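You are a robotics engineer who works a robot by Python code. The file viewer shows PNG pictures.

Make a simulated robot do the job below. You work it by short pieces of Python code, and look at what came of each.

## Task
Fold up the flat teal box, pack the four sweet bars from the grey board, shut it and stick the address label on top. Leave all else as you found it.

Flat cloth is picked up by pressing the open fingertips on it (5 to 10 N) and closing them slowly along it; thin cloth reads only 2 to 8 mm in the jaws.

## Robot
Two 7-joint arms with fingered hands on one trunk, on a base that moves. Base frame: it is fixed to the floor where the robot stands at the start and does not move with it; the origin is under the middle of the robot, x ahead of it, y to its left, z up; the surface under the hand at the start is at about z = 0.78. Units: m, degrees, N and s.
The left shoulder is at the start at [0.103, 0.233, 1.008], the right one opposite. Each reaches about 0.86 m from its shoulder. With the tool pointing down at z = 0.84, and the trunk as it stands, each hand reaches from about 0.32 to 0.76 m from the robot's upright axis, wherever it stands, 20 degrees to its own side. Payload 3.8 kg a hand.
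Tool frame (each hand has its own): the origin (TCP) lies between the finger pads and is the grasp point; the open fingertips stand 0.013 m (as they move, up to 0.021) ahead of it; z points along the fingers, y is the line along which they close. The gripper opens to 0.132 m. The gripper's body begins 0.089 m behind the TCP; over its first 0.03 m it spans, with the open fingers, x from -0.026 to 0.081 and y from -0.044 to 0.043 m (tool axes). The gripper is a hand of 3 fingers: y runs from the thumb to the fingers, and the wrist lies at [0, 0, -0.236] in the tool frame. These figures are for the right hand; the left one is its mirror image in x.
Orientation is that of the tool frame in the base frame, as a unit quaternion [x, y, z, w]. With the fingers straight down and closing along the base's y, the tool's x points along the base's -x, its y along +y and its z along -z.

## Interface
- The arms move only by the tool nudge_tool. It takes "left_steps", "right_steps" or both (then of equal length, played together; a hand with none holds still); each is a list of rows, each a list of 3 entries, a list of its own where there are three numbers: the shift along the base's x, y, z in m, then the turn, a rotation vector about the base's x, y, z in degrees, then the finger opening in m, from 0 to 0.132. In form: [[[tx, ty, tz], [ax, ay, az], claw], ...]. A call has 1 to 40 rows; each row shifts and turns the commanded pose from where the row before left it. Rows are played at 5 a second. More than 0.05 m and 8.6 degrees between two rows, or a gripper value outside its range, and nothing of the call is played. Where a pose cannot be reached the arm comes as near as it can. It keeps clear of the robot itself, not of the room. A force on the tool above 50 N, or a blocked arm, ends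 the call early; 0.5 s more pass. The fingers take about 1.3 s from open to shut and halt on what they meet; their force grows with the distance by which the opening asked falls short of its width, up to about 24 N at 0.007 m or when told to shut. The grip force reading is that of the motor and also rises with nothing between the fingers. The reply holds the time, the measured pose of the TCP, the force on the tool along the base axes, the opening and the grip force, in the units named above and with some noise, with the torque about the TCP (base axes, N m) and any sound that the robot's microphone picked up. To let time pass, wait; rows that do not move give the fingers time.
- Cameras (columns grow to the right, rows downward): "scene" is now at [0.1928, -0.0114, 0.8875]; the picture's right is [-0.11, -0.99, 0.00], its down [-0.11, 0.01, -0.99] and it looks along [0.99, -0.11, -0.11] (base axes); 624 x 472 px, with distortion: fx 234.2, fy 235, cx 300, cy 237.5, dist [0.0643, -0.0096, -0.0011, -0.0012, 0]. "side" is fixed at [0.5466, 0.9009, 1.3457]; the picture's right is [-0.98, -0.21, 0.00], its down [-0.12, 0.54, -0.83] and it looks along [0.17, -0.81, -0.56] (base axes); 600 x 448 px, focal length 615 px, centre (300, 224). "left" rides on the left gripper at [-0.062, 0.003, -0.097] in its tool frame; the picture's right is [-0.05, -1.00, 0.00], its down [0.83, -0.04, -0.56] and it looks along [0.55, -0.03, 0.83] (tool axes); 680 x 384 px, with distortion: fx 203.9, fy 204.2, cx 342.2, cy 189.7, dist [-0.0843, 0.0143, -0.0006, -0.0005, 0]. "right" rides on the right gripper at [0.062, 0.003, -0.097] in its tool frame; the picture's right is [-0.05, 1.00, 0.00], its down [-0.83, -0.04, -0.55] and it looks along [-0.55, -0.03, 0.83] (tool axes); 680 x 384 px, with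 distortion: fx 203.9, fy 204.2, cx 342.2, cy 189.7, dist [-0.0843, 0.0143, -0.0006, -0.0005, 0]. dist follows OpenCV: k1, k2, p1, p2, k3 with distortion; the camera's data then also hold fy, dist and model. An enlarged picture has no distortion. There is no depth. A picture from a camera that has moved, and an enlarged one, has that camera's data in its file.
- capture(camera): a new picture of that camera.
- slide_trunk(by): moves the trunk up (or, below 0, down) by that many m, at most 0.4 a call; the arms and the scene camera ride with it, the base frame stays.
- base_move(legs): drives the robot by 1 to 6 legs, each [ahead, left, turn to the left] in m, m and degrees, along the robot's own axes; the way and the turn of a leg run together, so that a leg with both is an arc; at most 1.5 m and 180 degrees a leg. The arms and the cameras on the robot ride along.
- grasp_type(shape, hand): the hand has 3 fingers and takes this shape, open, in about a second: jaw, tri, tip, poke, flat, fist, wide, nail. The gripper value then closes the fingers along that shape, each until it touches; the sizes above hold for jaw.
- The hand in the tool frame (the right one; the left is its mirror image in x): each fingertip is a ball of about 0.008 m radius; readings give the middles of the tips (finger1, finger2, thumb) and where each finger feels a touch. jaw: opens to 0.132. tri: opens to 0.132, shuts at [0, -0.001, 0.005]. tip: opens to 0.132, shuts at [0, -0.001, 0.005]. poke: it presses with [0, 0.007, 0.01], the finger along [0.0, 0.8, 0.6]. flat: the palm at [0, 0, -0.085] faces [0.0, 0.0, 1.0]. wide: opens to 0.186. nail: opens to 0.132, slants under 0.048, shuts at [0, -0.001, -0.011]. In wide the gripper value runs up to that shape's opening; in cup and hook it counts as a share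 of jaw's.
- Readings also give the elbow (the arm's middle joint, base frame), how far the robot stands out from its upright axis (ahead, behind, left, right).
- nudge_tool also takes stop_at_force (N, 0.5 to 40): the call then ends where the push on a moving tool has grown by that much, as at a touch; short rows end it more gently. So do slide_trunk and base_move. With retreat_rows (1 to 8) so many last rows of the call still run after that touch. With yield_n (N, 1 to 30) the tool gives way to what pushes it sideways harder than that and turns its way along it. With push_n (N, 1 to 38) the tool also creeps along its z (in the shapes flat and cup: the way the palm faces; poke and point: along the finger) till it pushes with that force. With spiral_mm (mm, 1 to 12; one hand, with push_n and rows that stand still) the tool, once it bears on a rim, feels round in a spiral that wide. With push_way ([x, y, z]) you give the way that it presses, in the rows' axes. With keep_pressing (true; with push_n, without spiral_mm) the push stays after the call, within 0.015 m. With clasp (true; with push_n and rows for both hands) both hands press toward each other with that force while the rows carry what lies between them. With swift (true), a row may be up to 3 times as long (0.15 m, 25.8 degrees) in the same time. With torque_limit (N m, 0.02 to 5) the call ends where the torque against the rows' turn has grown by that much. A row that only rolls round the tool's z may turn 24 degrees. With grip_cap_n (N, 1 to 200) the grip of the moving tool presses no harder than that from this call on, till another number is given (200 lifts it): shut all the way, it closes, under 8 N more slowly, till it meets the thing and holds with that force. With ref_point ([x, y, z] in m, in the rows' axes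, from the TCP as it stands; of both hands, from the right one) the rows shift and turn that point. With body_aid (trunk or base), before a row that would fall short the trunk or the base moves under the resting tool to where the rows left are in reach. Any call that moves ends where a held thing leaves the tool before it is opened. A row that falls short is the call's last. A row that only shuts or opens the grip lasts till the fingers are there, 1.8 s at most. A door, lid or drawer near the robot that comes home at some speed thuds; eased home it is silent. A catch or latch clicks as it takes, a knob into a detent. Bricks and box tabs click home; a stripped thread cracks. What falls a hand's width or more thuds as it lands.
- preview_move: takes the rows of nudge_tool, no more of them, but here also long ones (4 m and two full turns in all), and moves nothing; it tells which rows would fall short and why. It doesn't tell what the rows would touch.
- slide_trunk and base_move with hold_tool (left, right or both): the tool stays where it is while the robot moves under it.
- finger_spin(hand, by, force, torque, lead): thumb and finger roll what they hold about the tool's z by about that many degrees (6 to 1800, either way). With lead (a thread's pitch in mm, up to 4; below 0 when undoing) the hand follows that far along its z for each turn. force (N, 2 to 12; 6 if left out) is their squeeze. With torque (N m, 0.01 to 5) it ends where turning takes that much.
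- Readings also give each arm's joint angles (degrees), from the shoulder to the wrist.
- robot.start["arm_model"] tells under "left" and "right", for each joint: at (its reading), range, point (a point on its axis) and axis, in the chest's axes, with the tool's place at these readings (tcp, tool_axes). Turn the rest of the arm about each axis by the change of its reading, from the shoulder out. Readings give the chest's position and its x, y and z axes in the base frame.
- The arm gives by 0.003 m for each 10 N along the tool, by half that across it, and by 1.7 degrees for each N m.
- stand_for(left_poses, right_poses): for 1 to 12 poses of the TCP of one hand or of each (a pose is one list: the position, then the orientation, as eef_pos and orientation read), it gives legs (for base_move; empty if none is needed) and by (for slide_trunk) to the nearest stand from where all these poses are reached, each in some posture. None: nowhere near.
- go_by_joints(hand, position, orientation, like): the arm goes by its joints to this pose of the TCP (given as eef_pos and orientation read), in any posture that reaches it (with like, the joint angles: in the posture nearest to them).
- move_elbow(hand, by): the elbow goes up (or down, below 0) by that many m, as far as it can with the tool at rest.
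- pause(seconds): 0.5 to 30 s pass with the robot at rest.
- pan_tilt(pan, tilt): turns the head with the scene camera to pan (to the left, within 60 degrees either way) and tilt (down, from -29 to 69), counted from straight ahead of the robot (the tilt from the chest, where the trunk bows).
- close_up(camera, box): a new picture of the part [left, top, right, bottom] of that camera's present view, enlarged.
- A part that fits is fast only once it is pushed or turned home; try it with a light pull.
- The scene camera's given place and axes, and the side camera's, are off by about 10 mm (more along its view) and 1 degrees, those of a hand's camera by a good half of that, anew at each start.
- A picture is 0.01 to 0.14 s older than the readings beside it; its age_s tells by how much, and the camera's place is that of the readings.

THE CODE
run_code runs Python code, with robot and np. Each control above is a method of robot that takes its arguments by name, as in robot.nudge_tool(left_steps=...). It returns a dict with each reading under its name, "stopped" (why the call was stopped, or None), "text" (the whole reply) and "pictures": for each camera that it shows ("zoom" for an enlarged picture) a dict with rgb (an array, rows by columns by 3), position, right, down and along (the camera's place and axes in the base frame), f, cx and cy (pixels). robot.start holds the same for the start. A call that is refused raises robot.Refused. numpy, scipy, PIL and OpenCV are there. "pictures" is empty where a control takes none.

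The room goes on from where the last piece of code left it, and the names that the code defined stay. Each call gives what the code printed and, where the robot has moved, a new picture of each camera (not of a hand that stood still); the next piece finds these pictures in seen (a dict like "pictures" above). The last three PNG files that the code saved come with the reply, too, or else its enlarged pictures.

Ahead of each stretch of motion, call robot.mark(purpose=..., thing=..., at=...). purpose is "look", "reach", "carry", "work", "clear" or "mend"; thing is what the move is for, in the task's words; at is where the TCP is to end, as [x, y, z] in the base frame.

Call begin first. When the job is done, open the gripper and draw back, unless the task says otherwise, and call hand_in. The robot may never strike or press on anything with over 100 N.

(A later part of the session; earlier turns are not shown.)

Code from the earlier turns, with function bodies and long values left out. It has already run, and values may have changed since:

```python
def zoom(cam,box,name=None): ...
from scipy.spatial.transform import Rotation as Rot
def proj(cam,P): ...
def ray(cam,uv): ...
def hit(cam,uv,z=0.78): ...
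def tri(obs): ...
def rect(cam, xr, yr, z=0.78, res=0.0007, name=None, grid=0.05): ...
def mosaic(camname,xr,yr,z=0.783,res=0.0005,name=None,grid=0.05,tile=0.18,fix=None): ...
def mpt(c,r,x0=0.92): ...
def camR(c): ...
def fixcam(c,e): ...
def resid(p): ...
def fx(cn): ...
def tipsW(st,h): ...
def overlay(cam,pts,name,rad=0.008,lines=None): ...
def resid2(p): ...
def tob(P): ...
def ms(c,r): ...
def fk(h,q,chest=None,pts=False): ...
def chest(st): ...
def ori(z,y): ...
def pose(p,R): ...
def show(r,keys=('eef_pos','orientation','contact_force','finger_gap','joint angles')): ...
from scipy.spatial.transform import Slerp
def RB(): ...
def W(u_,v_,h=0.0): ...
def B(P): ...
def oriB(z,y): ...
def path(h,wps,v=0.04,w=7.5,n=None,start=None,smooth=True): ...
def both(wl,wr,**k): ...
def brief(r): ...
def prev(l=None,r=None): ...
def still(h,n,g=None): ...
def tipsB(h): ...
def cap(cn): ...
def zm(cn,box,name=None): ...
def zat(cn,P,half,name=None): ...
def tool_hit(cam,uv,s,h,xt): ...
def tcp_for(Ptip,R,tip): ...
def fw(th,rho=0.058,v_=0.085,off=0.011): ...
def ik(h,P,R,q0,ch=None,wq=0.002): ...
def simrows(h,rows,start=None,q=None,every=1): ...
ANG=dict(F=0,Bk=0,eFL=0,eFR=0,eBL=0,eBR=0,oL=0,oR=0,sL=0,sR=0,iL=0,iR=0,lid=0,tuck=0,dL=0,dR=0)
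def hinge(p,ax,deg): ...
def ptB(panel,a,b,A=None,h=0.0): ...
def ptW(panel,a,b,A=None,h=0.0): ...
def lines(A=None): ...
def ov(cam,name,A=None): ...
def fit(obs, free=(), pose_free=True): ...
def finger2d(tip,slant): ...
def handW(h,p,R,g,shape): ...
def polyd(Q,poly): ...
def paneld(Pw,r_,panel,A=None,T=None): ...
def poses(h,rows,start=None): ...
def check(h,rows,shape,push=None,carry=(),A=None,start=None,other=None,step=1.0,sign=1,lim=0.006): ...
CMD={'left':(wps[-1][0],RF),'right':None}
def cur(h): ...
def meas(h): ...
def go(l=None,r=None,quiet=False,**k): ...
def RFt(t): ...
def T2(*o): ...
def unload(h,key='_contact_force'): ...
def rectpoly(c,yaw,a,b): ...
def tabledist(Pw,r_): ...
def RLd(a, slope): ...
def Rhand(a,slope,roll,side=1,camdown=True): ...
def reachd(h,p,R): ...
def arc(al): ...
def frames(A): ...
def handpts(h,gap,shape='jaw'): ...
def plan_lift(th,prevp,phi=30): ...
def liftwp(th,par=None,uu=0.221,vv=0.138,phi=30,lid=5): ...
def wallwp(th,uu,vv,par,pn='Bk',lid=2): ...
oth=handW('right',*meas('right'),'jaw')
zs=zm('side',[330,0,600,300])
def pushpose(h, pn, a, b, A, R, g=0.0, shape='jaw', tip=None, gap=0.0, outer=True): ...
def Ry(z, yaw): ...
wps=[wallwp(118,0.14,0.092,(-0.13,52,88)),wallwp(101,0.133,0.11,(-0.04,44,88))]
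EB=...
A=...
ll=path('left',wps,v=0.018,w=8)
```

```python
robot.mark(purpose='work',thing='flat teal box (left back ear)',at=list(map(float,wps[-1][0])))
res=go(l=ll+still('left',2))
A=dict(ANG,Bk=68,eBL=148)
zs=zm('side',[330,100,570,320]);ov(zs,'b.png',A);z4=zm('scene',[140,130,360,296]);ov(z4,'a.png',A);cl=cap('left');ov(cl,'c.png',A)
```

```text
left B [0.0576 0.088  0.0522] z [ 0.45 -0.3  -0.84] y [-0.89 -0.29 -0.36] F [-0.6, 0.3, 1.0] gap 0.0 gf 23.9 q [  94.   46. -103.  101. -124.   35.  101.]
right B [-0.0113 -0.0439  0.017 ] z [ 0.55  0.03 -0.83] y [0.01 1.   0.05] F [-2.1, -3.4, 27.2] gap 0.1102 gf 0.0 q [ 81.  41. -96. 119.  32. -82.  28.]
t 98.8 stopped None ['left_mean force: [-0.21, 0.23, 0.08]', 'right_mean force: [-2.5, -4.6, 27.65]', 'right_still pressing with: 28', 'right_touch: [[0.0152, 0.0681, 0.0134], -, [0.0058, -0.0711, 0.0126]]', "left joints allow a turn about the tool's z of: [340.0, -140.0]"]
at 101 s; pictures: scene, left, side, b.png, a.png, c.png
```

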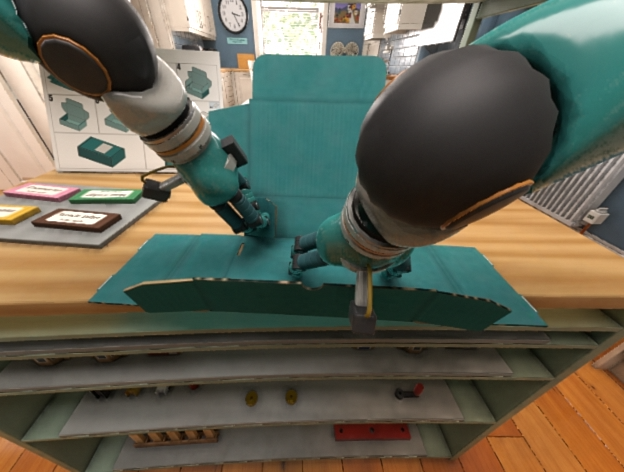

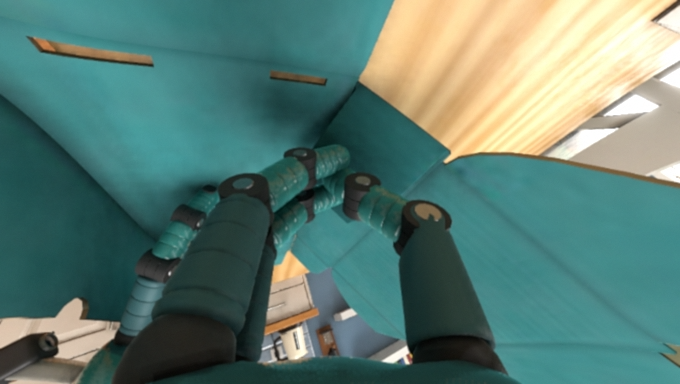

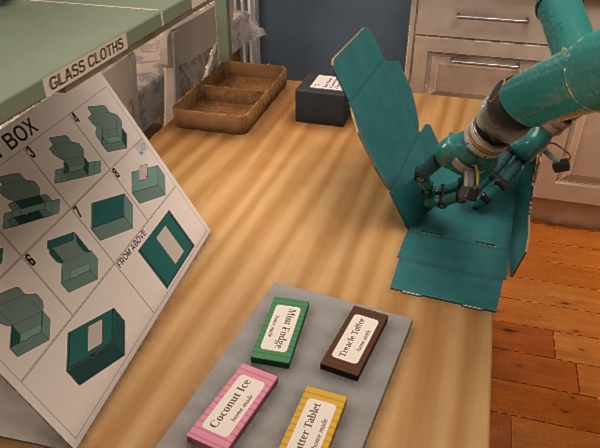

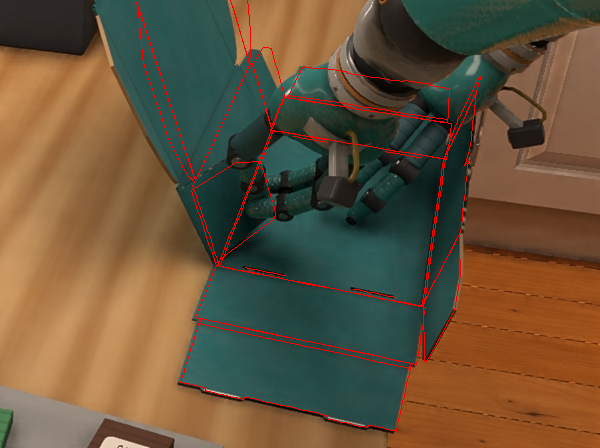

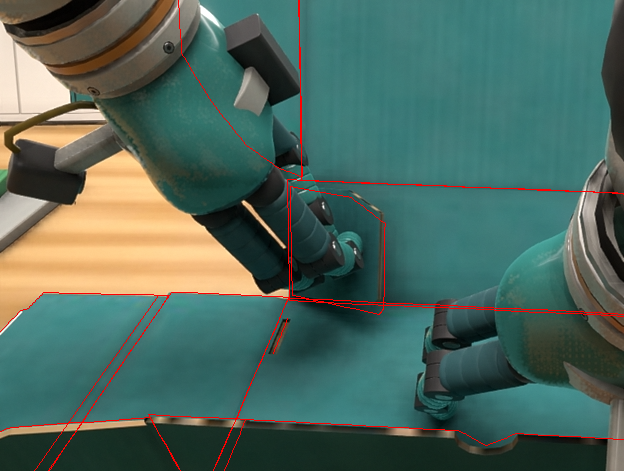

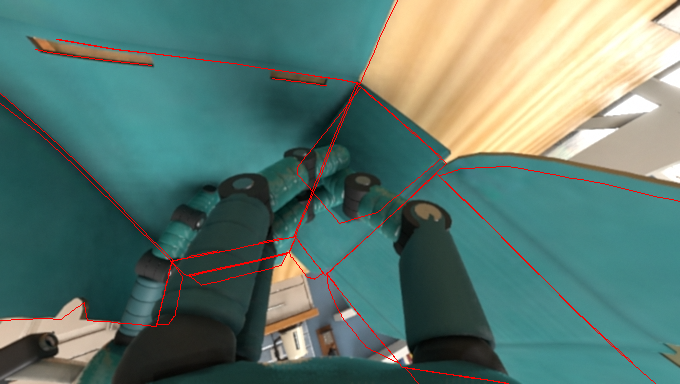

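```python
ANG.update(Bk=60,eBL=146,lid=0)
z5=zm('side',[320,15,470,240],'a.png')
fit([(zs,(178,382),'iL',.073,.2737),(zs,(396,430),'iL',-.073,.2737),(zs,(301,66),'iR',.073,-.2737),(zs,(180,185),'Bk',.153,.1205),(cl,(450,152),'Bk',.153,.1205),(z4,(354,193),'eBL',.146,.17),(z4,(383,213),'eBL',.134,.1945),(z4,(384,307),'eBL',.084,.1945),(z4,(43,293),'iL',.073,.2737),(z4,(146,418),'F',-.151,.1205)],free=['F','Bk','eBL'])
ov(z5,'b.png')
```

```text
O [ 0.4531 -0.046 ] yaw -8.22 {'F': 76.9, 'Bk': 61.3, 'eBL': 147.5} res mm [1.2 0.7 0.3 2.2 3.2 1.2 1.2 2.3 0.6 0.2]
at 103 s; pictures: a.png, b.png
```

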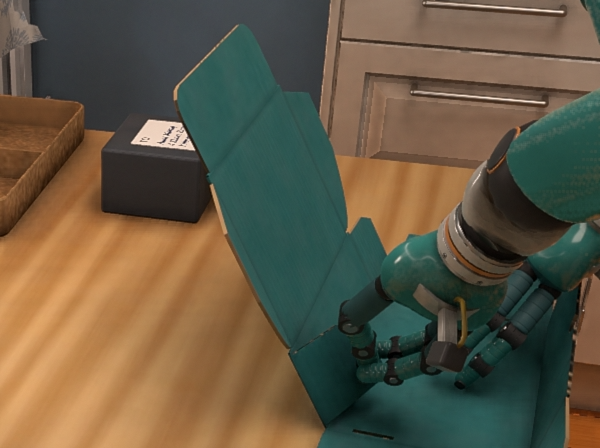

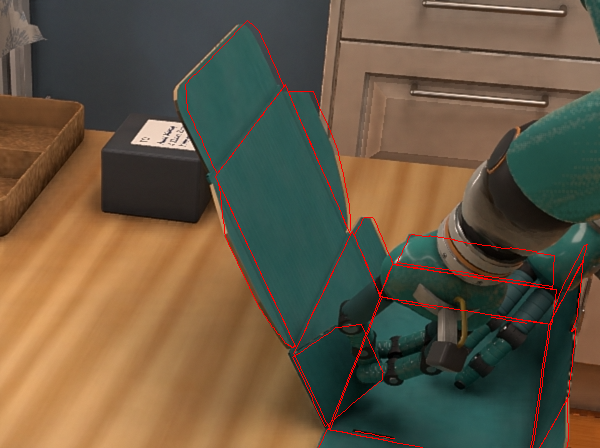

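```python
ANG.update(Bk=66,eBL=85,F=77,eFL=-5)
wps=[]
for e,z_,yw,b,bk in [(154,(0.45,-0.29,-0.84),98,0.178,61),(125,(0.42,-0.36,-0.83),98,0.178,63),(88,(0.4,-0.44,-0.8),98,0.185,66)]:
    R=Ry(z_,yw);p,w_=pushpose('left','eBL',0.122,b,dict(ANG,eBL=e,Bk=bk),R);wps.append((p,R,0.0));print(B(p).round(3))
wps+=[(W(-0.015,0.195,0.06),Ry((0.38,-0.46,-0.8),98),0.0,0.03),(W(-0.075,0.228,0.055),Ry((0.38,-0.46,-0.8),98),0.0,0.03),(W(-0.122,0.205,0.046),Ry((0.38,-0.46,-0.8),98),0.0,0.025)]
EF=[(-3,(0.38,-0.46,-0.8),98,0.178,79),(20,(0.33,-0.48,-0.81),96,0.178,88),(45,(0.24,-0.5,-0.83),92,0.178,87),(70,(0.12,-0.52,-0.85),84,0.178,83),(95,(-0.02,-0.5,-0.86),72,0.178,78),(120,(-0.16,-0.44,-0.88),58,0.178,73),(140,(-0.26,-0.37,-0.89),47,0.178,71),(153,(-0.32,-0.32,-0.89),40,0.178,70)]
for e,z_,yw,b,fa in EF:
    R=Ry(z_,yw);A=dict(ANG,eFL=e,F=fa);p,w_=pushpose('left','eFL',-0.118,b,A,R);wps.append((p,R,0.0))
    Pw,r_,n=handW('left',p,R,0,'jaw')
    print(e,B(p).round(3),w_,round(reachd('left',p,R),3),{pn:round(paneld(Pw,r_,pn,A).min()*1000) for pn in('Bk','dL','oL','eBL','F')},round((np.linalg.norm(Pw[:,None]-oth[0][None],axis=2)-r_[:,None]-oth[1][None]).min()*1000),round(paneld(*oth[:2],'eFL',A).min()*1000))
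ll=path('left',wps,v=0.018,w=8)
check('left',ll[:16],'jaw',carry=('eBL',),lim=0.008)
simrows('left',ll,every=4);prev(ll)
```

```text
[0.067 0.086 0.053]
[0.049 0.109 0.06 ]
[0.036 0.146 0.062]
-3 [-0.11   0.179  0.036] thm(-0.141,0.193) 0.318 {'Bk': 187, 'dL': 200, 'oL': 32, 'eBL': 120, 'F': 41} 138 96
20 [-0.071  0.191  0.036] f+d(-0.118,0.178) 0.362 {'Bk': 155, 'dL': 165, 'oL': 16, 'eBL': 90, 'F': 49} 140 93
45 [-0.048  0.182  0.037] f+d(-0.118,0.178) 0.397 {'Bk': 131, 'dL': 135, 'oL': 18, 'eBL': 65, 'F': 49} 129 93
70 [-0.031  0.163  0.042] f+d(-0.118,0.178) 0.431 {'Bk': 109, 'dL': 105, 'oL': 22, 'eBL': 45, 'F': 42} 110 94
95 [-0.025  0.138  0.047] f+d(-0.118,0.178) 0.461 {'Bk': 89, 'dL': 88, 'oL': 28, 'eBL': 20, 'F': 36} 87 82
120 [-0.03   0.111  0.051] f+d(-0.118,0.178) 0.484 {'Bk': 88, 'dL': 90, 'oL': 32, 'eBL': 20, 'F': 34} 61 52
140 [-0.039  0.092  0.049] f+d(-0.118,0.178) 0.499 {'Bk': 93, 'dL': 72, 'oL': 36, 'eBL': 41, 'F': 31} 43 31
153 [-0.048  0.081  0.046] f+d(-0.118,0.178) 0.507 {'Bk': 80, 'dL': 66, 'oL': 41, 'eBL': 28, 'F': 25} 28 26
1 [0.065 0.089 0.055] 
2 [0.051 0.106 0.06 ] 
3 [0.045 0.122 0.061] 
4 [0.039 0.139 0.062] 
5 [0.027 0.159 0.062] 
6 [0.004 0.181 0.061] 
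7 [-0.021  0.2    0.06 ] 
8 [-0.048  0.219  0.058] 
9 [-0.074  0.228  0.055] 
10 [-0.102  0.22   0.051] eFL:f+d 4.0 
11 [-0.122  0.207  0.047] 
12 [-0.117  0.189  0.04 ] eFL:thd 6.4 
13 [-0.109  0.179  0.036] eFL:thm -4.3 
14 [-0.093  0.185  0.036] eFL:f+d -9.1 
15 [-0.073  0.191  0.036] eFL:f+m -7.4 
16 [-0.056  0.187  0.037] eFL:f+m -1.7 
1 [  94.   47. -103.  100. -122.   34.   99.] 0.0 0.0 [0.34 0.36 1.19] [0.44 0.12 1.04]
5 [  93.   62. -107.  107. -108.   19.   81.] 0.0 0.0 [0.29 0.43 1.21] [0.43 0.23 1.03]
9 [  89.   80. -112.  123. -119.   15.   82.] 0.0 0.0 [0.22 0.5  1.22] [0.34 0.31 1.03]
13 [  82.   75. -108.  130. -149.   23.  111.] 0.0 0.0 [0.23 0.5  1.19] [0.3  0.27 1.01]
17 [  88.   67. -105.  109.  -78.   23.   41.] 0.0 0.0 [0.27 0.46 1.2 ] [0.41 0.26 1.02]
21 [ 91.  51. -99.  91. -57.  49.   5.] 0.0 0.0 [0.32 0.38 1.18] [0.49 0.18 1.04]
24 [ 93.  40. -98.  82. -57.  64. -10.] 0.0 0.0 [0.35 0.32 1.17] [0.5  0.11 1.04]
24 every row is in reach
left fingertips at the last pose, as now bent (base frame): [[0.423, 0.047, 0.82], [0.406, 0.036, 0.832], [0.416, 0.041, 0.829]]
at 105 s; pictures: scene, side
```

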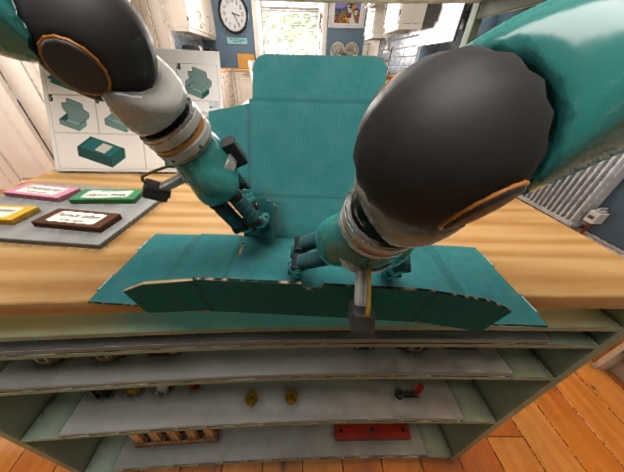

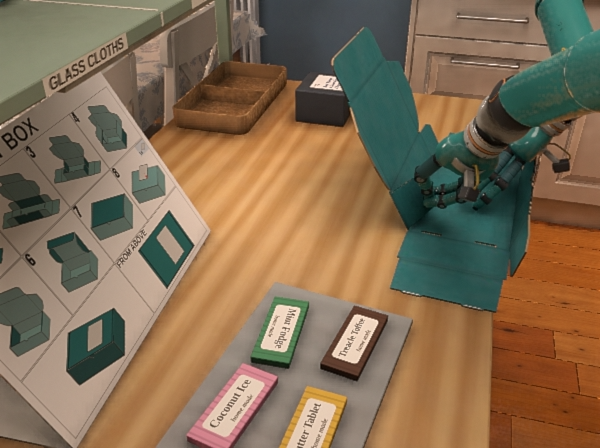

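```python
Rr=Ry((0.38,-0.46,-0.8),98)
l1=path('left',wps[:1],n=1)+still('left',1)
w2=wps[1:3]+[(W(-0.015,0.2,0.06),Rr,0.0,0.03),(W(-0.08,0.236,0.055),Rr,0.0,0.03),(W(-0.126,0.215,0.046),Rr,0.0,0.025),(W(-0.122,0.187,0.04),Rr,0.0,0.025)]
l2=path('left',w2,v=0.018,w=8,start=wps[0])
robot.mark(purpose='reach',thing='flat teal box (left front ear)',at=list(map(float,w2[-1][0])))
res=go(l=l1+l2)
zs=zm('side',[330,100,570,320]);ov(zs,'b.png');z4=zm('scene',[110,130,360,320]);ov(z4,'a.png')
```

```text
left B [-0.1205  0.1878  0.0379] z [ 0.39 -0.46 -0.8 ] y [-0.91 -0.31 -0.27] F [1.3, -0.6, 0.1] gap 0.0 gf 23.6 q [  70.   79.  -95.  132. -142.   27.  100.]
right B [-0.0121 -0.0439  0.017 ] z [ 0.55  0.03 -0.83] y [0.02 1.   0.05] F [-2.2, -5.3, 27.1] gap 0.1101 gf 0.0 q [ 80.  41. -96. 119.  32. -81.  28.]
t 108.6 stopped None ['right_still pressing with: 28', 'right_touch: [[0.0161, 0.0682, 0.0128], -, [0.005, -0.0709, 0.0125]]', "left joints allow a turn about the tool's z of: [300.0, -160.0]"]
at 110 s; pictures: scene, left, side, b.png, a.png
```

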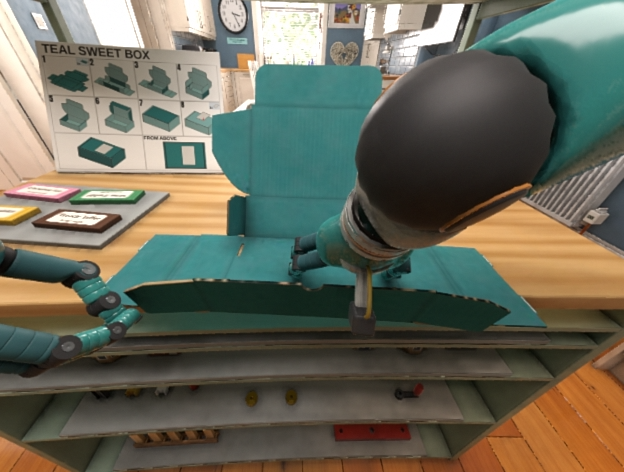

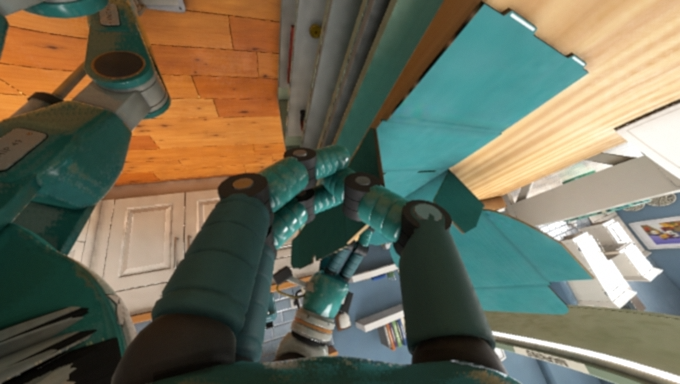

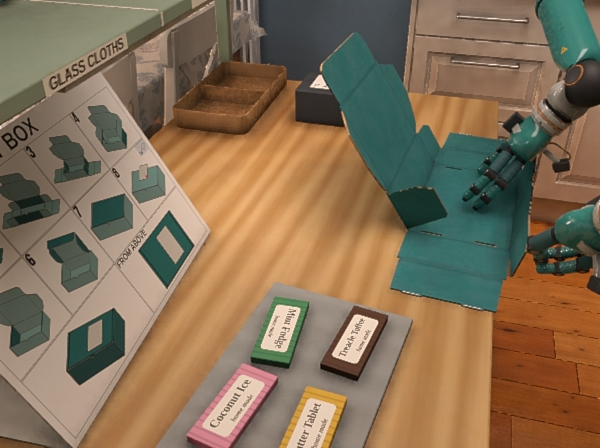

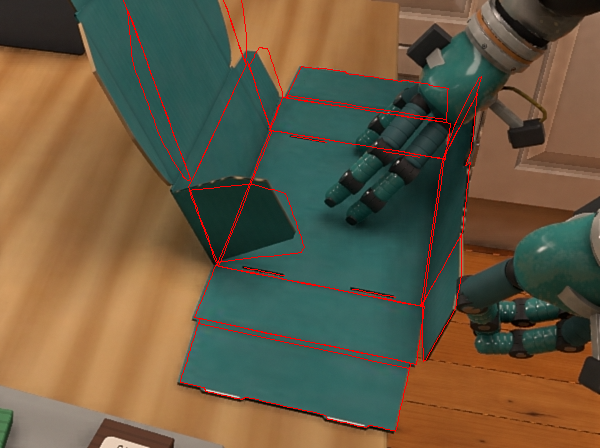

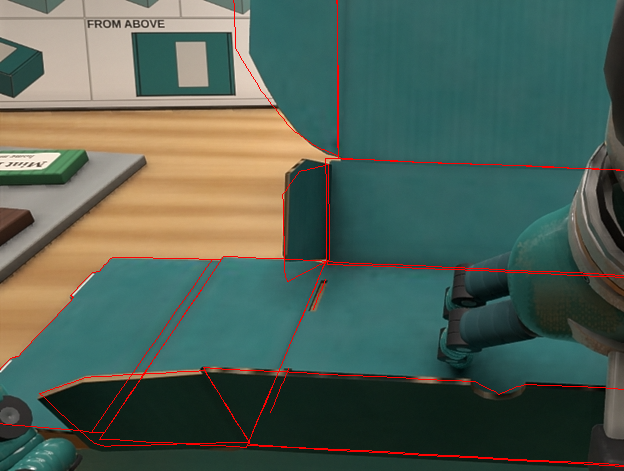

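```python
ANG.update(Bk=54,eBL=85)
fit([(zs,(178,382),'iL',.073,.2737),(zs,(396,430),'iL',-.073,.2737),(zs,(301,66),'iR',.073,-.2737),(zs,(171,186),'Bk',.153,.1205),(zs,(268,180),'eBL',.134,.1945),(zs,(295,236),'eBL',.086,.1945),(z4,(288,172),'eBL',.134,.1945),(z4,(111,258),'iL',.073,.2737),(z4,(201,368),'F',-.151,.1205),(z4,(38,397),'eFL',-.134,.1945)],free=['F','Bk','eBL','eFL'])
w3=wps[-8:]
w3=[(w3[0][0]+RB().apply([0.004,0.002,0]),w3[0][1],0.0)]+w3[1:]
ll=path('left',w3,v=0.016,w=8)
robot.mark(purpose='work',thing='flat teal box (left front ear)',at=list(map(float,w3[-1][0])))
res=go(l=ll+still('left',2))
A=dict(ANG,F=71,eFL=151)
zs=zm('side',[330,100,570,320]);ov(zs,'b.png',A);z4=zm('scene',[110,130,360,320]);ov(z4,'a.png',A);cl=cap('left');ov(cl,'c.png',A)
```

```text
O [ 0.4538 -0.0462] yaw -8.23 {'F': 76.2, 'Bk': 56.5, 'eBL': 84.8, 'eFL': -6.2} res mm [0.6 1.2 0.4 3.3 1.7 1.7 0.3 1.4 0.6 0. ]
left B [-0.048   0.0808  0.0462] z [-0.32 -0.32 -0.89] y [-0.66  0.75 -0.03] F [0.9, 0.9, 0.2] gap 0.0 gf 20.8 q [ 92.  40. -97.  82. -57.  64. -10.]
right B [-0.0128 -0.0437  0.017 ] z [ 0.55  0.03 -0.83] y [0.02 1.   0.05] F [-1.8, -3.9, 27.9] gap 0.1102 gf 0.0 q [ 81.  41. -96. 119.  32. -82.  28.]
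t 113.8 stopped None ['left_mean force: [0.8, 0.55, 0.22]', 'right_mean force: [-2.17, -4.23, 27.53]', 'right_still pressing with: 28', 'right_touch: [[0.0165, 0.0682, 0.0123], -, [0.0053, -0.0717, 0.0129]]', "left joints allow a turn about the tool's z of: [170.0, -220.0]"]
at 115 s; pictures: scene, left, side, b.png, a.png, c.png
```

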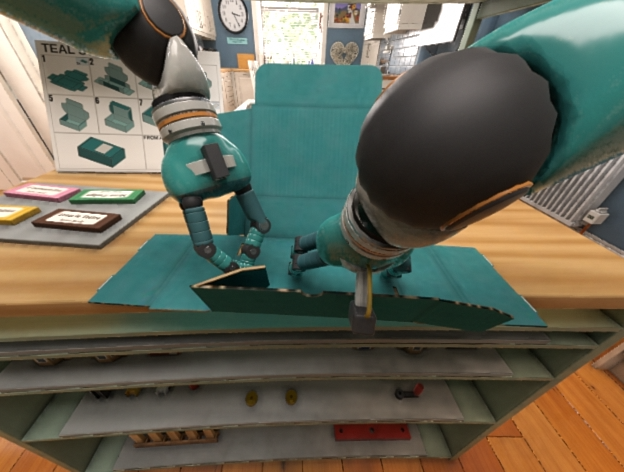

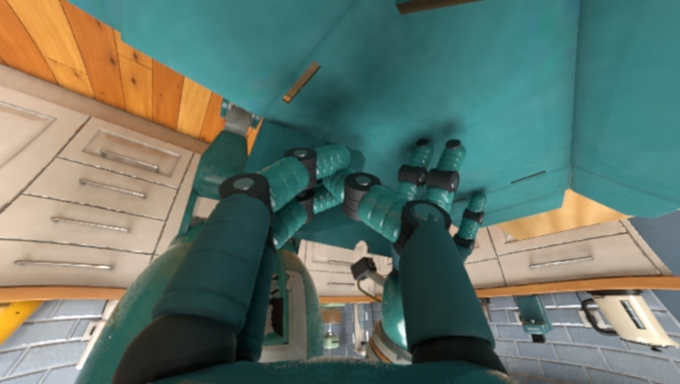

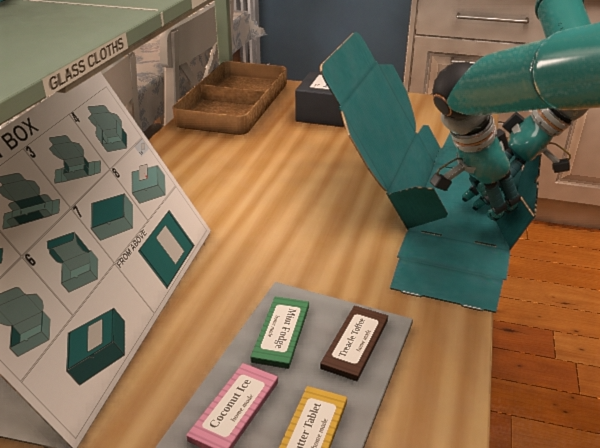

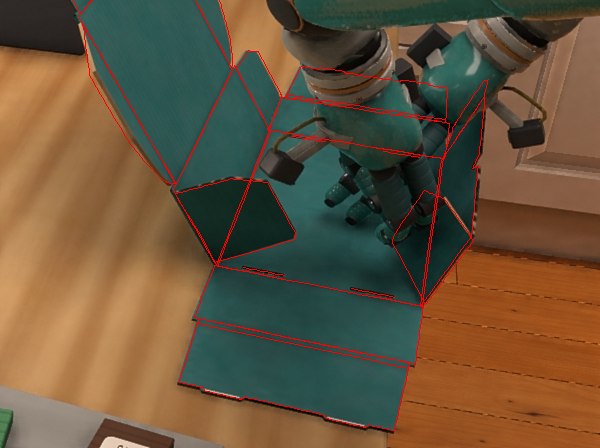

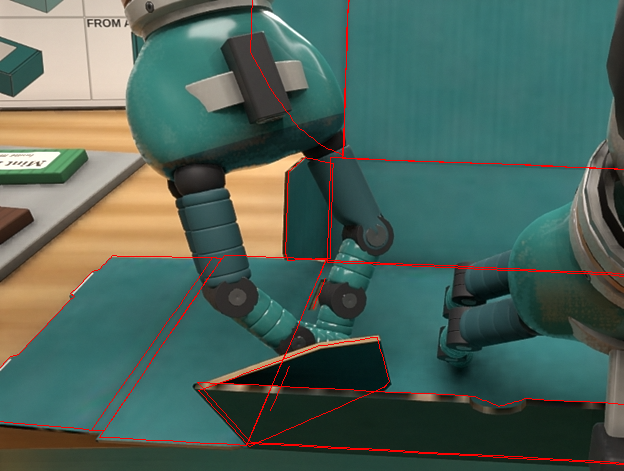

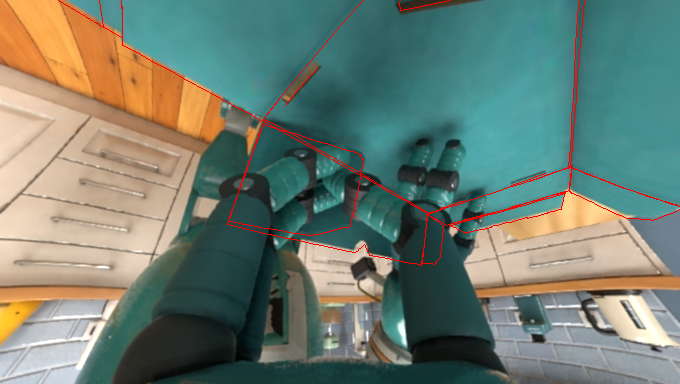

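```python
ANG.update(F=75,eFL=85,Bk=56,eBR=-2,eFR=-5,dL=12)
def clr(h,p,R,g,A,pns,oth=None):
    Pw,r_,n=handW(h,p,R,g,'jaw');T=frames(A);o={pn:round(paneld(Pw,r_,pn,T=T).min()*1000) for pn in pns};o['tab']=round(tabledist(Pw,r_).min()*1000)
    if oth is not None: o['oth']=round((np.linalg.norm(Pw[:,None]-oth[0][None],axis=2)-r_[:,None]-oth[1][None]).min()*1000)
    o['reach']=round(float(reachd(h,p,R)),3)
    return o
RLh=Ry((0,0,-1),45);pLh=W(0.003,0.058,0.014)
print(clr('left',pLh,RLh,0.065,dict(ANG,Bk=88),('Bk','lid','dL','eBL','eFL','F')),clr('left',pLh,RLh,0.065,ANG,('Bk','lid','dL','eBL','eFL','F')))
othL=handW('left',pLh,RLh,0.065,'jaw')
wB=[]
for e,z_,yw,b,bk,a_ in [(-2,(0.1,0.8,-0.59),-35,0.176,57,0.125),(12,(0.05,0.78,-0.62),-30,0.176,66,0.124),(40,(0.02,0.74,-0.67),-32,0.178,68,0.122),(70,(0.08,0.64,-0.76),-48,0.178,65,0.12),(95,(0.16,0.55,-0.82),-64,0.178,60,0.12),(120,(0.3,0.45,-0.84),-80,0.178,56,0.12),(140,(0.38,0.36,-0.85),-92,0.178,53,0.12),(154,(0.42,0.3,-0.85),-98,0.178,52,0.12)]:
    R=Ry(z_,yw);A=dict(ANG,eBR=e,Bk=bk);p,w_=pushpose('right','eBR',a_,-b,A,R);wB.append((p,R,0.0))
    print(e,B(p).round(3),w_,clr('right',p,R,0,A,('Bk','lid','dR','oR','eFR','F'),othL))
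wF=[]
for e,z_,yw,b,fa in [(-3,(0.38,0.46,-0.8),-98,0.178,77),(20,(0.33,0.48,-0.81),-96,0.178,86),(45,(0.24,0.5,-0.83),-92,0.178,85),(70,(0.12,0.52,-0.85),-84,0.178,81),(95,(-0.02,0.5,-0.86),-72,0.178,76),(120,(-0.16,0.44,-0.88),-58,0.178,72),(140,(-0.26,0.37,-0.89),-47,0.178,70),(154,(-0.32,0.32,-0.89),-40,0.178,69)]:
    R=Ry(z_,yw);A=dict(ANG,eFR=e,F=fa,eBR=85);p,w_=pushpose('right','eFR',-0.118,-b,A,R);wF.append((p,R,0.0))
    print(e,B(p).round(3),w_,clr('right',p,R,0,A,('Bk','dR','oR','eBR','F'),othL))
```

```text
{'Bk': 23, 'lid': 17, 'dL': 18, 'eBL': 28, 'eFL': 4, 'F': 33, 'tab': 3, 'reach': 0.509} {'Bk': 38, 'lid': 63, 'dL': 76, 'eBL': 25, 'eFL': 4, 'F': 33, 'tab': 3, 'reach': 0.509}
-2 [ 0.128 -0.186  0.021] f+m(0.140,-0.190) {'Bk': 49, 'lid': 63, 'dR': 32, 'oR': 31, 'eFR': 175, 'F': 196, 'tab': 7, 'oth': 188, 'reach': 0.561}
12 [ 0.105 -0.187  0.035] f+m(0.141,-0.190) {'Bk': 48, 'lid': 62, 'dR': 28, 'oR': 30, 'eFR': 162, 'F': 180, 'tab': 22, 'oth': 181, 'reach': 0.542}
40 [ 0.076 -0.182  0.046] f+d(0.122,-0.178) {'Bk': 49, 'lid': 63, 'dR': 30, 'oR': 29, 'eFR': 136, 'F': 153, 'tab': 31, 'oth': 168, 'reach': 0.51}
70 [ 0.056 -0.162  0.054] f+d(0.120,-0.178) {'Bk': 46, 'lid': 58, 'dR': 31, 'oR': 36, 'eFR': 111, 'F': 129, 'tab': 39, 'oth': 146, 'reach': 0.46}
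95 [ 0.051 -0.139  0.061] f+d(0.120,-0.178) {'Bk': 41, 'lid': 54, 'dR': 37, 'oR': 43, 'eFR': 100, 'F': 107, 'tab': 46, 'oth': 122, 'reach': 0.427}
120 [ 0.055 -0.114  0.062] f+d(0.120,-0.178) {'Bk': 36, 'lid': 50, 'dR': 44, 'oR': 44, 'eFR': 95, 'F': 95, 'tab': 47, 'oth': 97, 'reach': 0.398}
140 [ 0.064 -0.096  0.057] f+d(0.120,-0.178) {'Bk': 29, 'lid': 44, 'dR': 43, 'oR': 42, 'eFR': 97, 'F': 97, 'tab': 43, 'oth': 79, 'reach': 0.394}
154 [ 0.071 -0.085  0.051] f+d(0.120,-0.178) {'Bk': 21, 'lid': 38, 'dR': 38, 'oR': 41, 'eFR': 99, 'F': 98, 'tab': 37, 'oth': 63, 'reach': 0.399}
-3 [-0.114 -0.189  0.029] f+m(-0.140,-0.193) {'Bk': 189, 'dR': 220, 'oR': 28, 'eBR': 131, 'F': 51, 'tab': 74, 'oth': 222, 'reach': 0.263}
20 [-0.077 -0.19   0.035] f+d(-0.118,-0.178) {'Bk': 156, 'dR': 183, 'oR': 16, 'eBR': 98, 'F': 49, 'tab': 43, 'oth': 207, 'reach': 0.295}
45 [-0.053 -0.181  0.038] f+d(-0.118,-0.178) {'Bk': 133, 'dR': 153, 'oR': 19, 'eBR': 73, 'F': 49, 'tab': 27, 'oth': 187, 'reach': 0.327}
70 [-0.037 -0.163  0.043] f+d(-0.118,-0.178) {'Bk': 116, 'dR': 128, 'oR': 24, 'eBR': 52, 'F': 48, 'tab': 27, 'oth': 164, 'reach': 0.361}
95 [-0.031 -0.139  0.049] f+d(-0.118,-0.178) {'Bk': 98, 'dR': 109, 'oR': 30, 'eBR': 32, 'F': 44, 'tab': 33, 'oth': 141, 'reach': 0.391}
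120 [-0.034 -0.113  0.051] f+d(-0.118,-0.178) {'Bk': 92, 'dR': 102, 'oR': 33, 'eBR': 20, 'F': 39, 'tab': 36, 'oth': 110, 'reach': 0.417}
140 [-0.043 -0.094  0.05 ] f+d(-0.118,-0.178) {'Bk': 97, 'dR': 109, 'oR': 37, 'eBR': 37, 'F': 34, 'tab': 34, 'oth': 90, 'reach': 0.435}
154 [-0.052 -0.083  0.046] f+d(-0.118,-0.178) {'Bk': 102, 'dR': 117, 'oR': 41, 'eBR': 48, 'F': 24, 'tab': 31, 'oth': 77, 'reach': 0.445}
at 115 s; pictures: none, as the robot has not moved
```

```python
unload('right');CMD['right']=(CMD['right'][0]+np.array([0,0,-0.003]),CMD['right'][1])
pLh=W(0.008,0.052,0.014);othL=handW('left',pLh,RLh,0.065,'jaw')
R0=cur('right')[1];sl=Slerp([0,1],Rot.concatenate([R0,wB[0][1]]))
wr=[(W(-0.012,-0.05,0.055),sl(0.08),0.085),(W(0.0,-0.10,0.10),sl(0.35),0.04),(W(0.06,-0.215,0.095),sl(0.75),0.0),(W(0.125,-0.232,0.045),wB[0][1],0.0),(wB[0][0]+RB().apply([0.006,-0.008,0.001]),wB[0][1],0.0,0.02)]
rr=still('right',2)+path('right',wr,w=8.2)
wl=[(W(-0.02,0.085,0.052),Ry((-0.2,-0.2,-0.95),42),0.0,0.014),(W(0.004,0.072,0.05),Ry((-0.1,-0.1,-1),44),0.0,0.012),(W(0.008,0.058,0.04),RLh,0.035,0.01),(W(0.008,0.052,0.022),RLh,0.065,0.01)]
ll=path('left',wl,n=len(rr))
pl=poses('left',ll);pr=poses('right',rr)
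for i in range(len(rr)): print(i+1,B(pl[i][0]).round(3),B(pr[i][0]).round(3),clr('right',*pr[i],ANG,('Bk','dR','eBR','eFR','F','oR'),handW('left',*pl[i],'jaw')))
simrows('right',rr+path('right',wB,start=wr[-1][:3],v=0.018),every=4)
```

```text
1 [-0.04   0.082  0.049] [-0.011 -0.043  0.007] {'Bk': 67, 'dR': 135, 'eBR': 81, 'eFR': 37, 'F': 3, 'oR': 7, 'tab': -7, 'oth': 32, 'reach': 0.373}
2 [-0.033  0.083  0.05 ] [-0.011 -0.043  0.007] {'Bk': 67, 'dR': 135, 'eBR': 81, 'eFR': 37, 'F': 3, 'oR': 7, 'tab': -7, 'oth': 33, 'reach': 0.373}
3 [-0.026  0.084  0.052] [-0.012 -0.048  0.048] {'Bk': 84, 'dR': 126, 'eBR': 92, 'eFR': 46, 'F': 31, 'oR': 34, 'tab': 32, 'oth': 41, 'reach': 0.348}
4 [-0.019  0.085  0.052] [-0.01  -0.059  0.073] {'Bk': 96, 'dR': 124, 'eBR': 101, 'eFR': 56, 'F': 55, 'oR': 54, 'tab': 53, 'oth': 63, 'reach': 0.335}
5 [-0.013  0.084  0.052] [-0.006 -0.078  0.092] {'Bk': 102, 'dR': 122, 'eBR': 107, 'eFR': 69, 'F': 69, 'oR': 68, 'tab': 71, 'oth': 87, 'reach': 0.328}
6 [-0.006  0.081  0.051] [-0.  -0.1  0.1] {'Bk': 101, 'dR': 108, 'eBR': 107, 'eFR': 77, 'F': 80, 'oR': 76, 'tab': 79, 'oth': 112, 'reach': 0.331}
7 [0.    0.077 0.051] [ 0.009 -0.127  0.1  ] {'Bk': 92, 'dR': 93, 'eBR': 93, 'eFR': 84, 'F': 93, 'oR': 76, 'tab': 79, 'oth': 135, 'reach': 0.345}
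8 [0.004 0.073 0.05 ] [ 0.023 -0.16   0.099] {'Bk': 84, 'dR': 82, 'eBR': 80, 'eFR': 100, 'F': 114, 'oR': 76, 'tab': 79, 'oth': 168, 'reach': 0.37}
9 [0.005 0.068 0.049] [ 0.04  -0.192  0.097] {'Bk': 88, 'dR': 77, 'eBR': 66, 'eFR': 121, 'F': 138, 'oR': 77, 'tab': 80, 'oth': 194, 'reach': 0.404}
10 [0.007 0.063 0.046] [ 0.058 -0.213  0.095] {'Bk': 101, 'dR': 80, 'eBR': 56, 'eFR': 143, 'F': 161, 'oR': 82, 'tab': 84, 'oth': 214, 'reach': 0.441}
11 [0.008 0.059 0.042] [ 0.082 -0.225  0.083] {'Bk': 97, 'dR': 68, 'eBR': 40, 'eFR': 163, 'F': 184, 'oR': 74, 'tab': 71, 'oth': 219, 'reach': 0.484}
12 [0.008 0.057 0.038] [ 0.112 -0.231  0.058] {'Bk': 92, 'dR': 60, 'eBR': 23, 'eFR': 184, 'F': 208, 'oR': 61, 'tab': 45, 'oth': 226, 'reach': 0.535}
13 [0.008 0.055 0.033] [ 0.128 -0.231  0.041] {'Bk': 91, 'dR': 61, 'eBR': 18, 'eFR': 192, 'F': 218, 'oR': 57, 'tab': 27, 'oth': 229, 'reach': 0.565}
14 [0.008 0.053 0.028] [ 0.134 -0.218  0.03 ] {'Bk': 80, 'dR': 53, 'eBR': 12, 'eFR': 191, 'F': 216, 'oR': 51, 'tab': 16, 'oth': 216, 'reach': 0.571}
15 [0.008 0.052 0.022] [ 0.134 -0.194  0.022] {'Bk': 58, 'dR': 37, 'eBR': 7, 'eFR': 182, 'F': 205, 'oR': 40, 'tab': 8, 'oth': 191, 'reach': 0.567}
1 [ 80.  40. -97. 117.  32. -81.  29.] 0.0 0.0 [ 0.33 -0.35  1.1 ] [ 0.31 -0.08  0.99]
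5 [ 87.  62. -90. 128.  51. -63.  28.] 0.0 0.0 [ 0.29 -0.44  1.19] [ 0.34 -0.16  1.09]
9 [ 81.  85. -92. 110. 110. -30. -23.] 0.0 0.0 [ 0.19 -0.52  1.21] [ 0.4  -0.36  1.07]
13 [ 59.  65. -71.  61. 153. -57. -59.] 0.0 0.0 [ 0.23 -0.48  1.1 ] [ 0.5  -0.48  0.96]
17 [ 58.  64. -69.  69. 144. -52. -55.] 0.0 0.0 [ 0.23 -0.48  1.09] [ 0.49 -0.43  0.96]
21 [ 60.  73. -69.  95. 118. -41. -12.] 0.0 0.0 [ 0.21 -0.51  1.13] [ 0.45 -0.36  1.02]
25 [ 63.  69. -68. 111.  72. -43.  59.] 0.0 0.0 [ 0.23 -0.49  1.12] [ 0.41 -0.27  1.04]
28 [ 65.  58. -69. 111.  49. -57.  96.] 0.0 0.0 [ 0.26 -0.45  1.09] [ 0.4  -0.2   1.04]
at 115 s; pictures: none, as the robot has not moved
```

```python
robot.mark(purpose='reach',thing='flat teal box (floor panel, right back ear)',at=list(map(float,wr[-1][0])))
rr=rr[:-1]+[[[0,0,0],[0,0,0],0.0]]
res=go(ll,rr)
robot.mark(purpose='work',thing='flat teal box (hold the floor panel down)',at=list(map(float,pLh)))
res=go(l=[[[0,0,-0.005],[0,0,0],0.065]]+still('left',2,0.065),push_n=22,keep_pressing=True)
zs=zm('side',[330,100,570,320]);ov(zs,'b.png');z4=zm('scene',[130,110,560,360]);ov(z4,'a.png');cr=cap('right');ov(cr,'c.png')
```

```text
right off target by [-2.2 -1.5 -4.1]
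left B [0.0079 0.0519 0.0222] z [ 0.   -0.01 -1.  ] y [-0.71  0.7  -0.01] F [-0.3, -0.6, 0.3] gap 0.0649 gf 0.0 q [ 104.   25. -110.   80.  -76.   55.   18.]
right B [ 0.1315 -0.2192  0.0257] z [ 0.07  0.79 -0.61] y [0.71 0.39 0.59] F [0.1, -0.3, 0.1] gap 0.0 gf 11.7 q [ 55.  59. -59.  56. 140. -62. -55.]
t 120.0 stopped None ["left joints allow a turn about the tool's z of: [190.0, -180.0]", "right joints allow a turn about the tool's z of: [230.0, -120.0]"]
left B [0.0081 0.0507 0.0144] z [-0. -0. -1.] y [-0.71  0.7   0.  ] F [-0.6, 1.2, 22.2] gap 0.0654 gf 0.0 q [ 103.   24. -110.   78.  -76.   55.   17.]
right B [ 0.1302 -0.2197  0.0252] z [ 0.07  0.79 -0.61] y [0.7  0.39 0.59] F [0.4, -0.1, 0.5] gap 0.0 gf 12.1 q [ 55.  59. -59.  56. 140. -62. -55.]
t 121.1 stopped None ['left_mean force: [-1.11, 0.99, 18.3]', 'left_still pressing with: 22', 'left_touch: [[-0.0117, 0.0417, 0.0138], [0.0108, 0.0416, 0.0136], [-0.0009, -0.0466, 0.0136]]', 'right_mean force: [0.28, 0.0, 0.16]', "left joints allow a turn about the tool's z of: [190.0, -180.0]"]
at 121 s; pictures: scene, right, left, side, b.png, a.png, c.png
```

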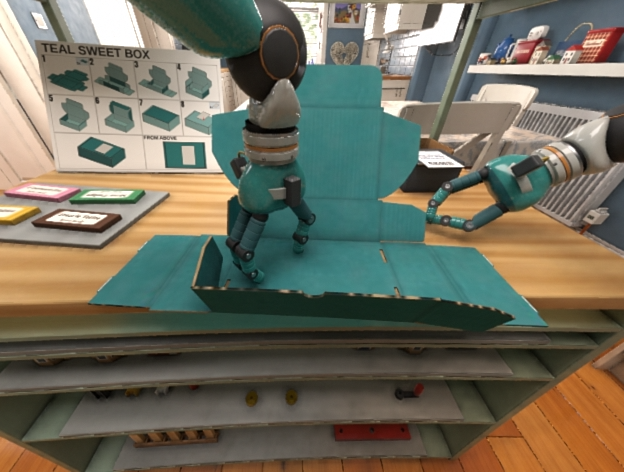

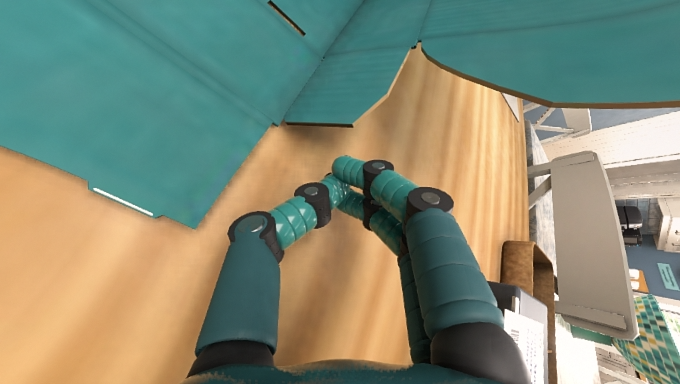

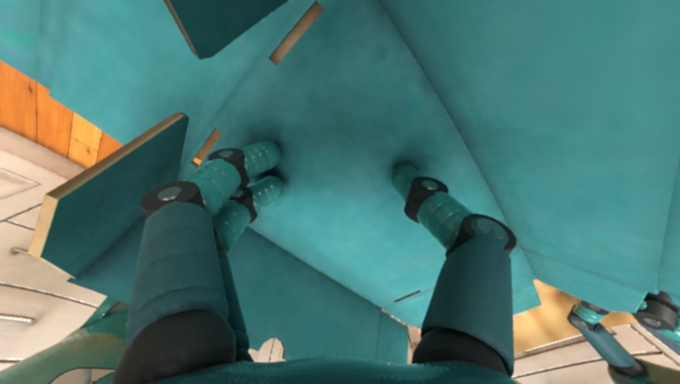

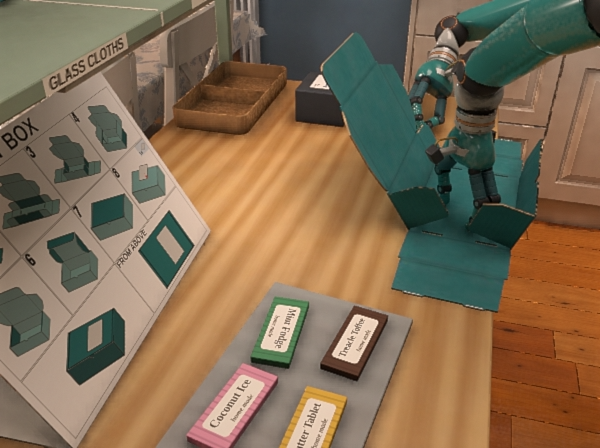

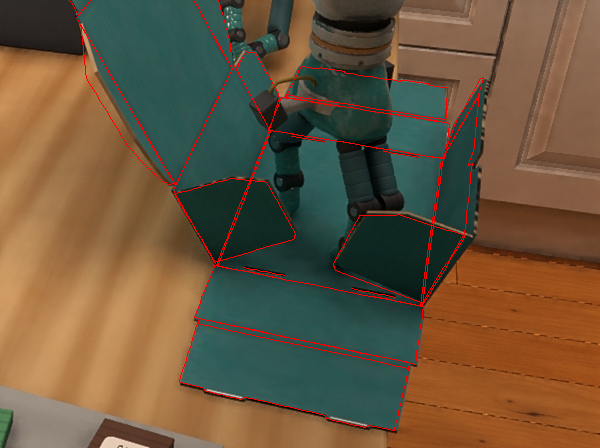

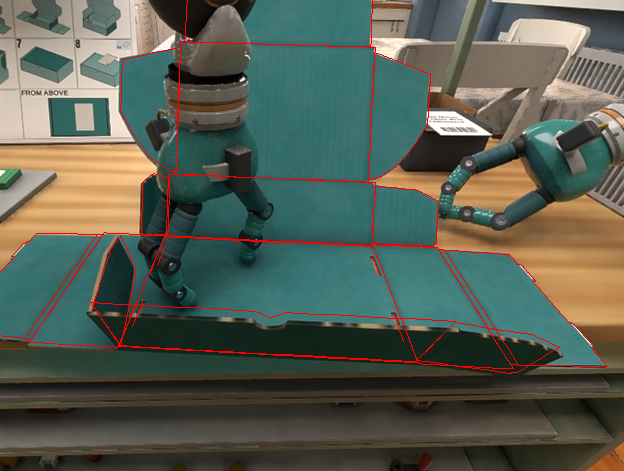

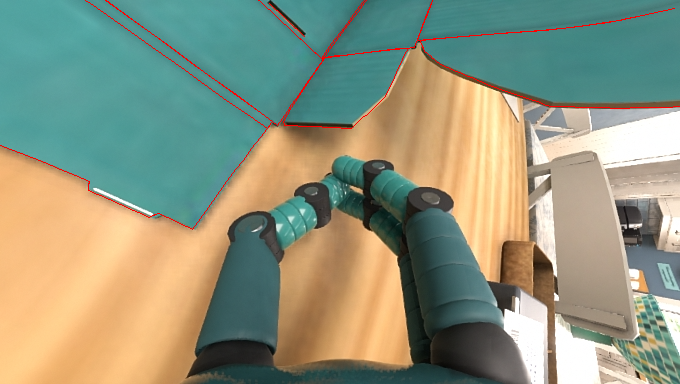

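```python
CMD['right']=None;ANG.update(F=70.5,eFL=84)
r1=path('right',wB,v=0.017,w=8)
Rr=Ry((0.38,0.46,-0.8),-98)
w2=[]
for e,z_,yw,b,bk in [(125,(0.4,0.36,-0.84),-98,0.178,54),(88,(0.38,0.44,-0.81),-98,0.185,55)]:
    R=Ry(z_,yw);p,w_=pushpose('right','eBR',0.122,-b,dict(ANG,eBR=e,Bk=bk),R);w2.append((p,R,0.0))
pF0,w_=pushpose('right','eFR',-0.118,-0.178,dict(ANG,eFR=-5),Rr,gap=0.008);print(B(pF0))
w2+=[(W(-0.012,-0.2,0.062),Rr,0.0,0.03),(W(-0.082,-0.238,0.055),Rr,0.0,0.03),(W(-0.133,-0.22,0.042),Rr,0.0,0.025),(pF0,Rr,0.0,0.025)]
r2=path('right',w2,v=0.018,w=8,start=wB[-1])
check('right',r2,'jaw',carry=('eBR',),start=wB[-1],lim=0.008)
q=simrows('right',r1+r2+path('right',wF,start=w2[-1][:3],v=0.017,w=8),every=4)
```

```text
[-0.1354 -0.1864  0.0188]
1 [ 0.062 -0.097  0.059] 
2 [ 0.055 -0.111  0.064] 
3 [ 0.051 -0.127  0.066] 
4 [ 0.047 -0.143  0.068] 
5 [ 0.034 -0.162  0.067] 
6 [ 0.011 -0.183  0.064] 
7 [-0.013 -0.2    0.062] 
8 [-0.037 -0.217  0.06 ] 
9 [-0.062 -0.231  0.058] 
10 [-0.086 -0.238  0.054] 
11 [-0.113 -0.234  0.05 ] 
12 [-0.132 -0.223  0.044] 
13 [-0.135 -0.208  0.034] 
14 [-0.135 -0.186  0.019] 
1 [ 54.  58. -59.  59. 139. -58. -53.] 0.0 0.0 [ 0.23 -0.46  1.06] [ 0.51 -0.44  0.95]
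5 [ 53.  65. -59.  77. 132. -53. -45.] 0.0 0.0 [ 0.21 -0.49  1.08] [ 0.48 -0.42  0.98]
9 [ 55.  70. -59. 102.  96. -45.  18.] 0.0 0.0 [ 0.2  -0.5   1.11] [ 0.43 -0.33  1.03]
13 [ 57.  60. -59. 112.  55. -56.  81.] 0.0 0.0 [ 0.24 -0.47  1.08] [ 0.4  -0.22  1.04]
17 [ 54.  68. -59. 116.  56. -50.  87.] 0.0 0.0 [ 0.21 -0.5   1.1 ] [ 0.38 -0.26  1.05]
21 [ 44.  86. -61. 127.  56. -33.  87.] 0.0 0.0 [ 0.13 -0.55  1.16] [ 0.31 -0.34  1.03]
25 [ 31.  99. -65. 141.  26. -25. 111.] 0.0 0.0 [ 0.08 -0.56  1.2 ] [ 0.2  -0.36  1.02]
29 [ 29.  86. -63. 142.  22. -37. 111.] 0.0 0.0 [ 0.1  -0.55  1.13] [ 0.2  -0.31  1.  ]
33 [ 38.  83. -57. 128.  63. -35.  75.] 0.0 0.0 [ 0.13 -0.55  1.13] [ 0.29 -0.33  1.02]
37 [ 51.  68. -54. 111.  92. -58.  33.] 0.0 0.0 [ 0.2  -0.5   1.09] [ 0.4  -0.29  1.04]
41 [ 60.  52. -56.  99.  95. -80.  11.] 0.0 0.0 [ 0.26 -0.43  1.06] [ 0.45 -0.21  1.04]
at 121 s; pictures: none, as the robot has not moved
```

```python
w2[-1]=(W(-0.131,-0.192,0.028),Rr,0.0,0.025)
r2=path('right',w2,v=0.018,w=8,start=wB[-1])
robot.mark(purpose='work',thing='flat teal box (right back ear)',at=list(map(float,wB[-1][0])))
res=go(r=r1+still('right',1,0.0))
robot.mark(purpose='reach',thing='flat teal box (right front ear)',at=list(map(float,w2[-1][0])))
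res=go(r=r2)
ANG.update(eBR=85)
zs=zm('side',[330,100,570,320]);ov(zs,'b.png');z4=zm('scene',[130,110,560,360]);ov(z4,'a.png');cr=cap('right');ov(cr,'c.png')
```

```text
left B [0.008  0.0509 0.0147] z [-0.01  0.01 -1.  ] y [-0.71  0.7   0.01] F [-1.0, 0.9, 20.7] gap 0.0653 gf 0.0 q [ 103.   24. -110.   78.  -76.   56.   17.]
right B [ 0.0734 -0.0854  0.0525] z [ 0.43  0.3  -0.85] y [ 0.89 -0.28  0.36] F [0.2, 0.6, 0.3] gap 0.0 gf 12.0 q [ 76.  61. -84. 111.  48. -49. 105.]
t 125.2 stopped None ['left_still pressing with: 22', 'left_touch: [[-0.0127, 0.0418, 0.0138], [0.0108, 0.0429, 0.0135], [-0.0008, -0.0461, 0.0142]]', "right joints allow a turn about the tool's z of: [150.0, -350.0]"]
right off target by [ 3.3 -0.7  1.2]
left B [0.0078 0.0512 0.0143] z [-0.01  0.   -1.  ] y [-0.71  0.7   0.01] F [-1.5, 2.3, 20.5] gap 0.0639 gf 0.0 q [ 104.   24. -110.   79.  -76.   56.   17.]
right B [-0.1277 -0.1927  0.0292] z [ 0.39  0.46 -0.8 ] y [ 0.92 -0.3   0.27] F [0.2, -0.2, 0.7] gap 0.0 gf 11.5 q [ 18.  86. -51. 143.  24. -38. 106.]
t 128.7 stopped None ['left_still pressing with: 22', 'left_touch: [[-0.012, 0.0408, 0.0146], [0.0107, 0.0406, 0.0138], [0.0001, -0.0458, 0.0134]]', "right joints allow a turn about the tool's z of: [150.0, -340.0]"]
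at 129 s; pictures: scene, right, side, b.png, a.png, c.png
```

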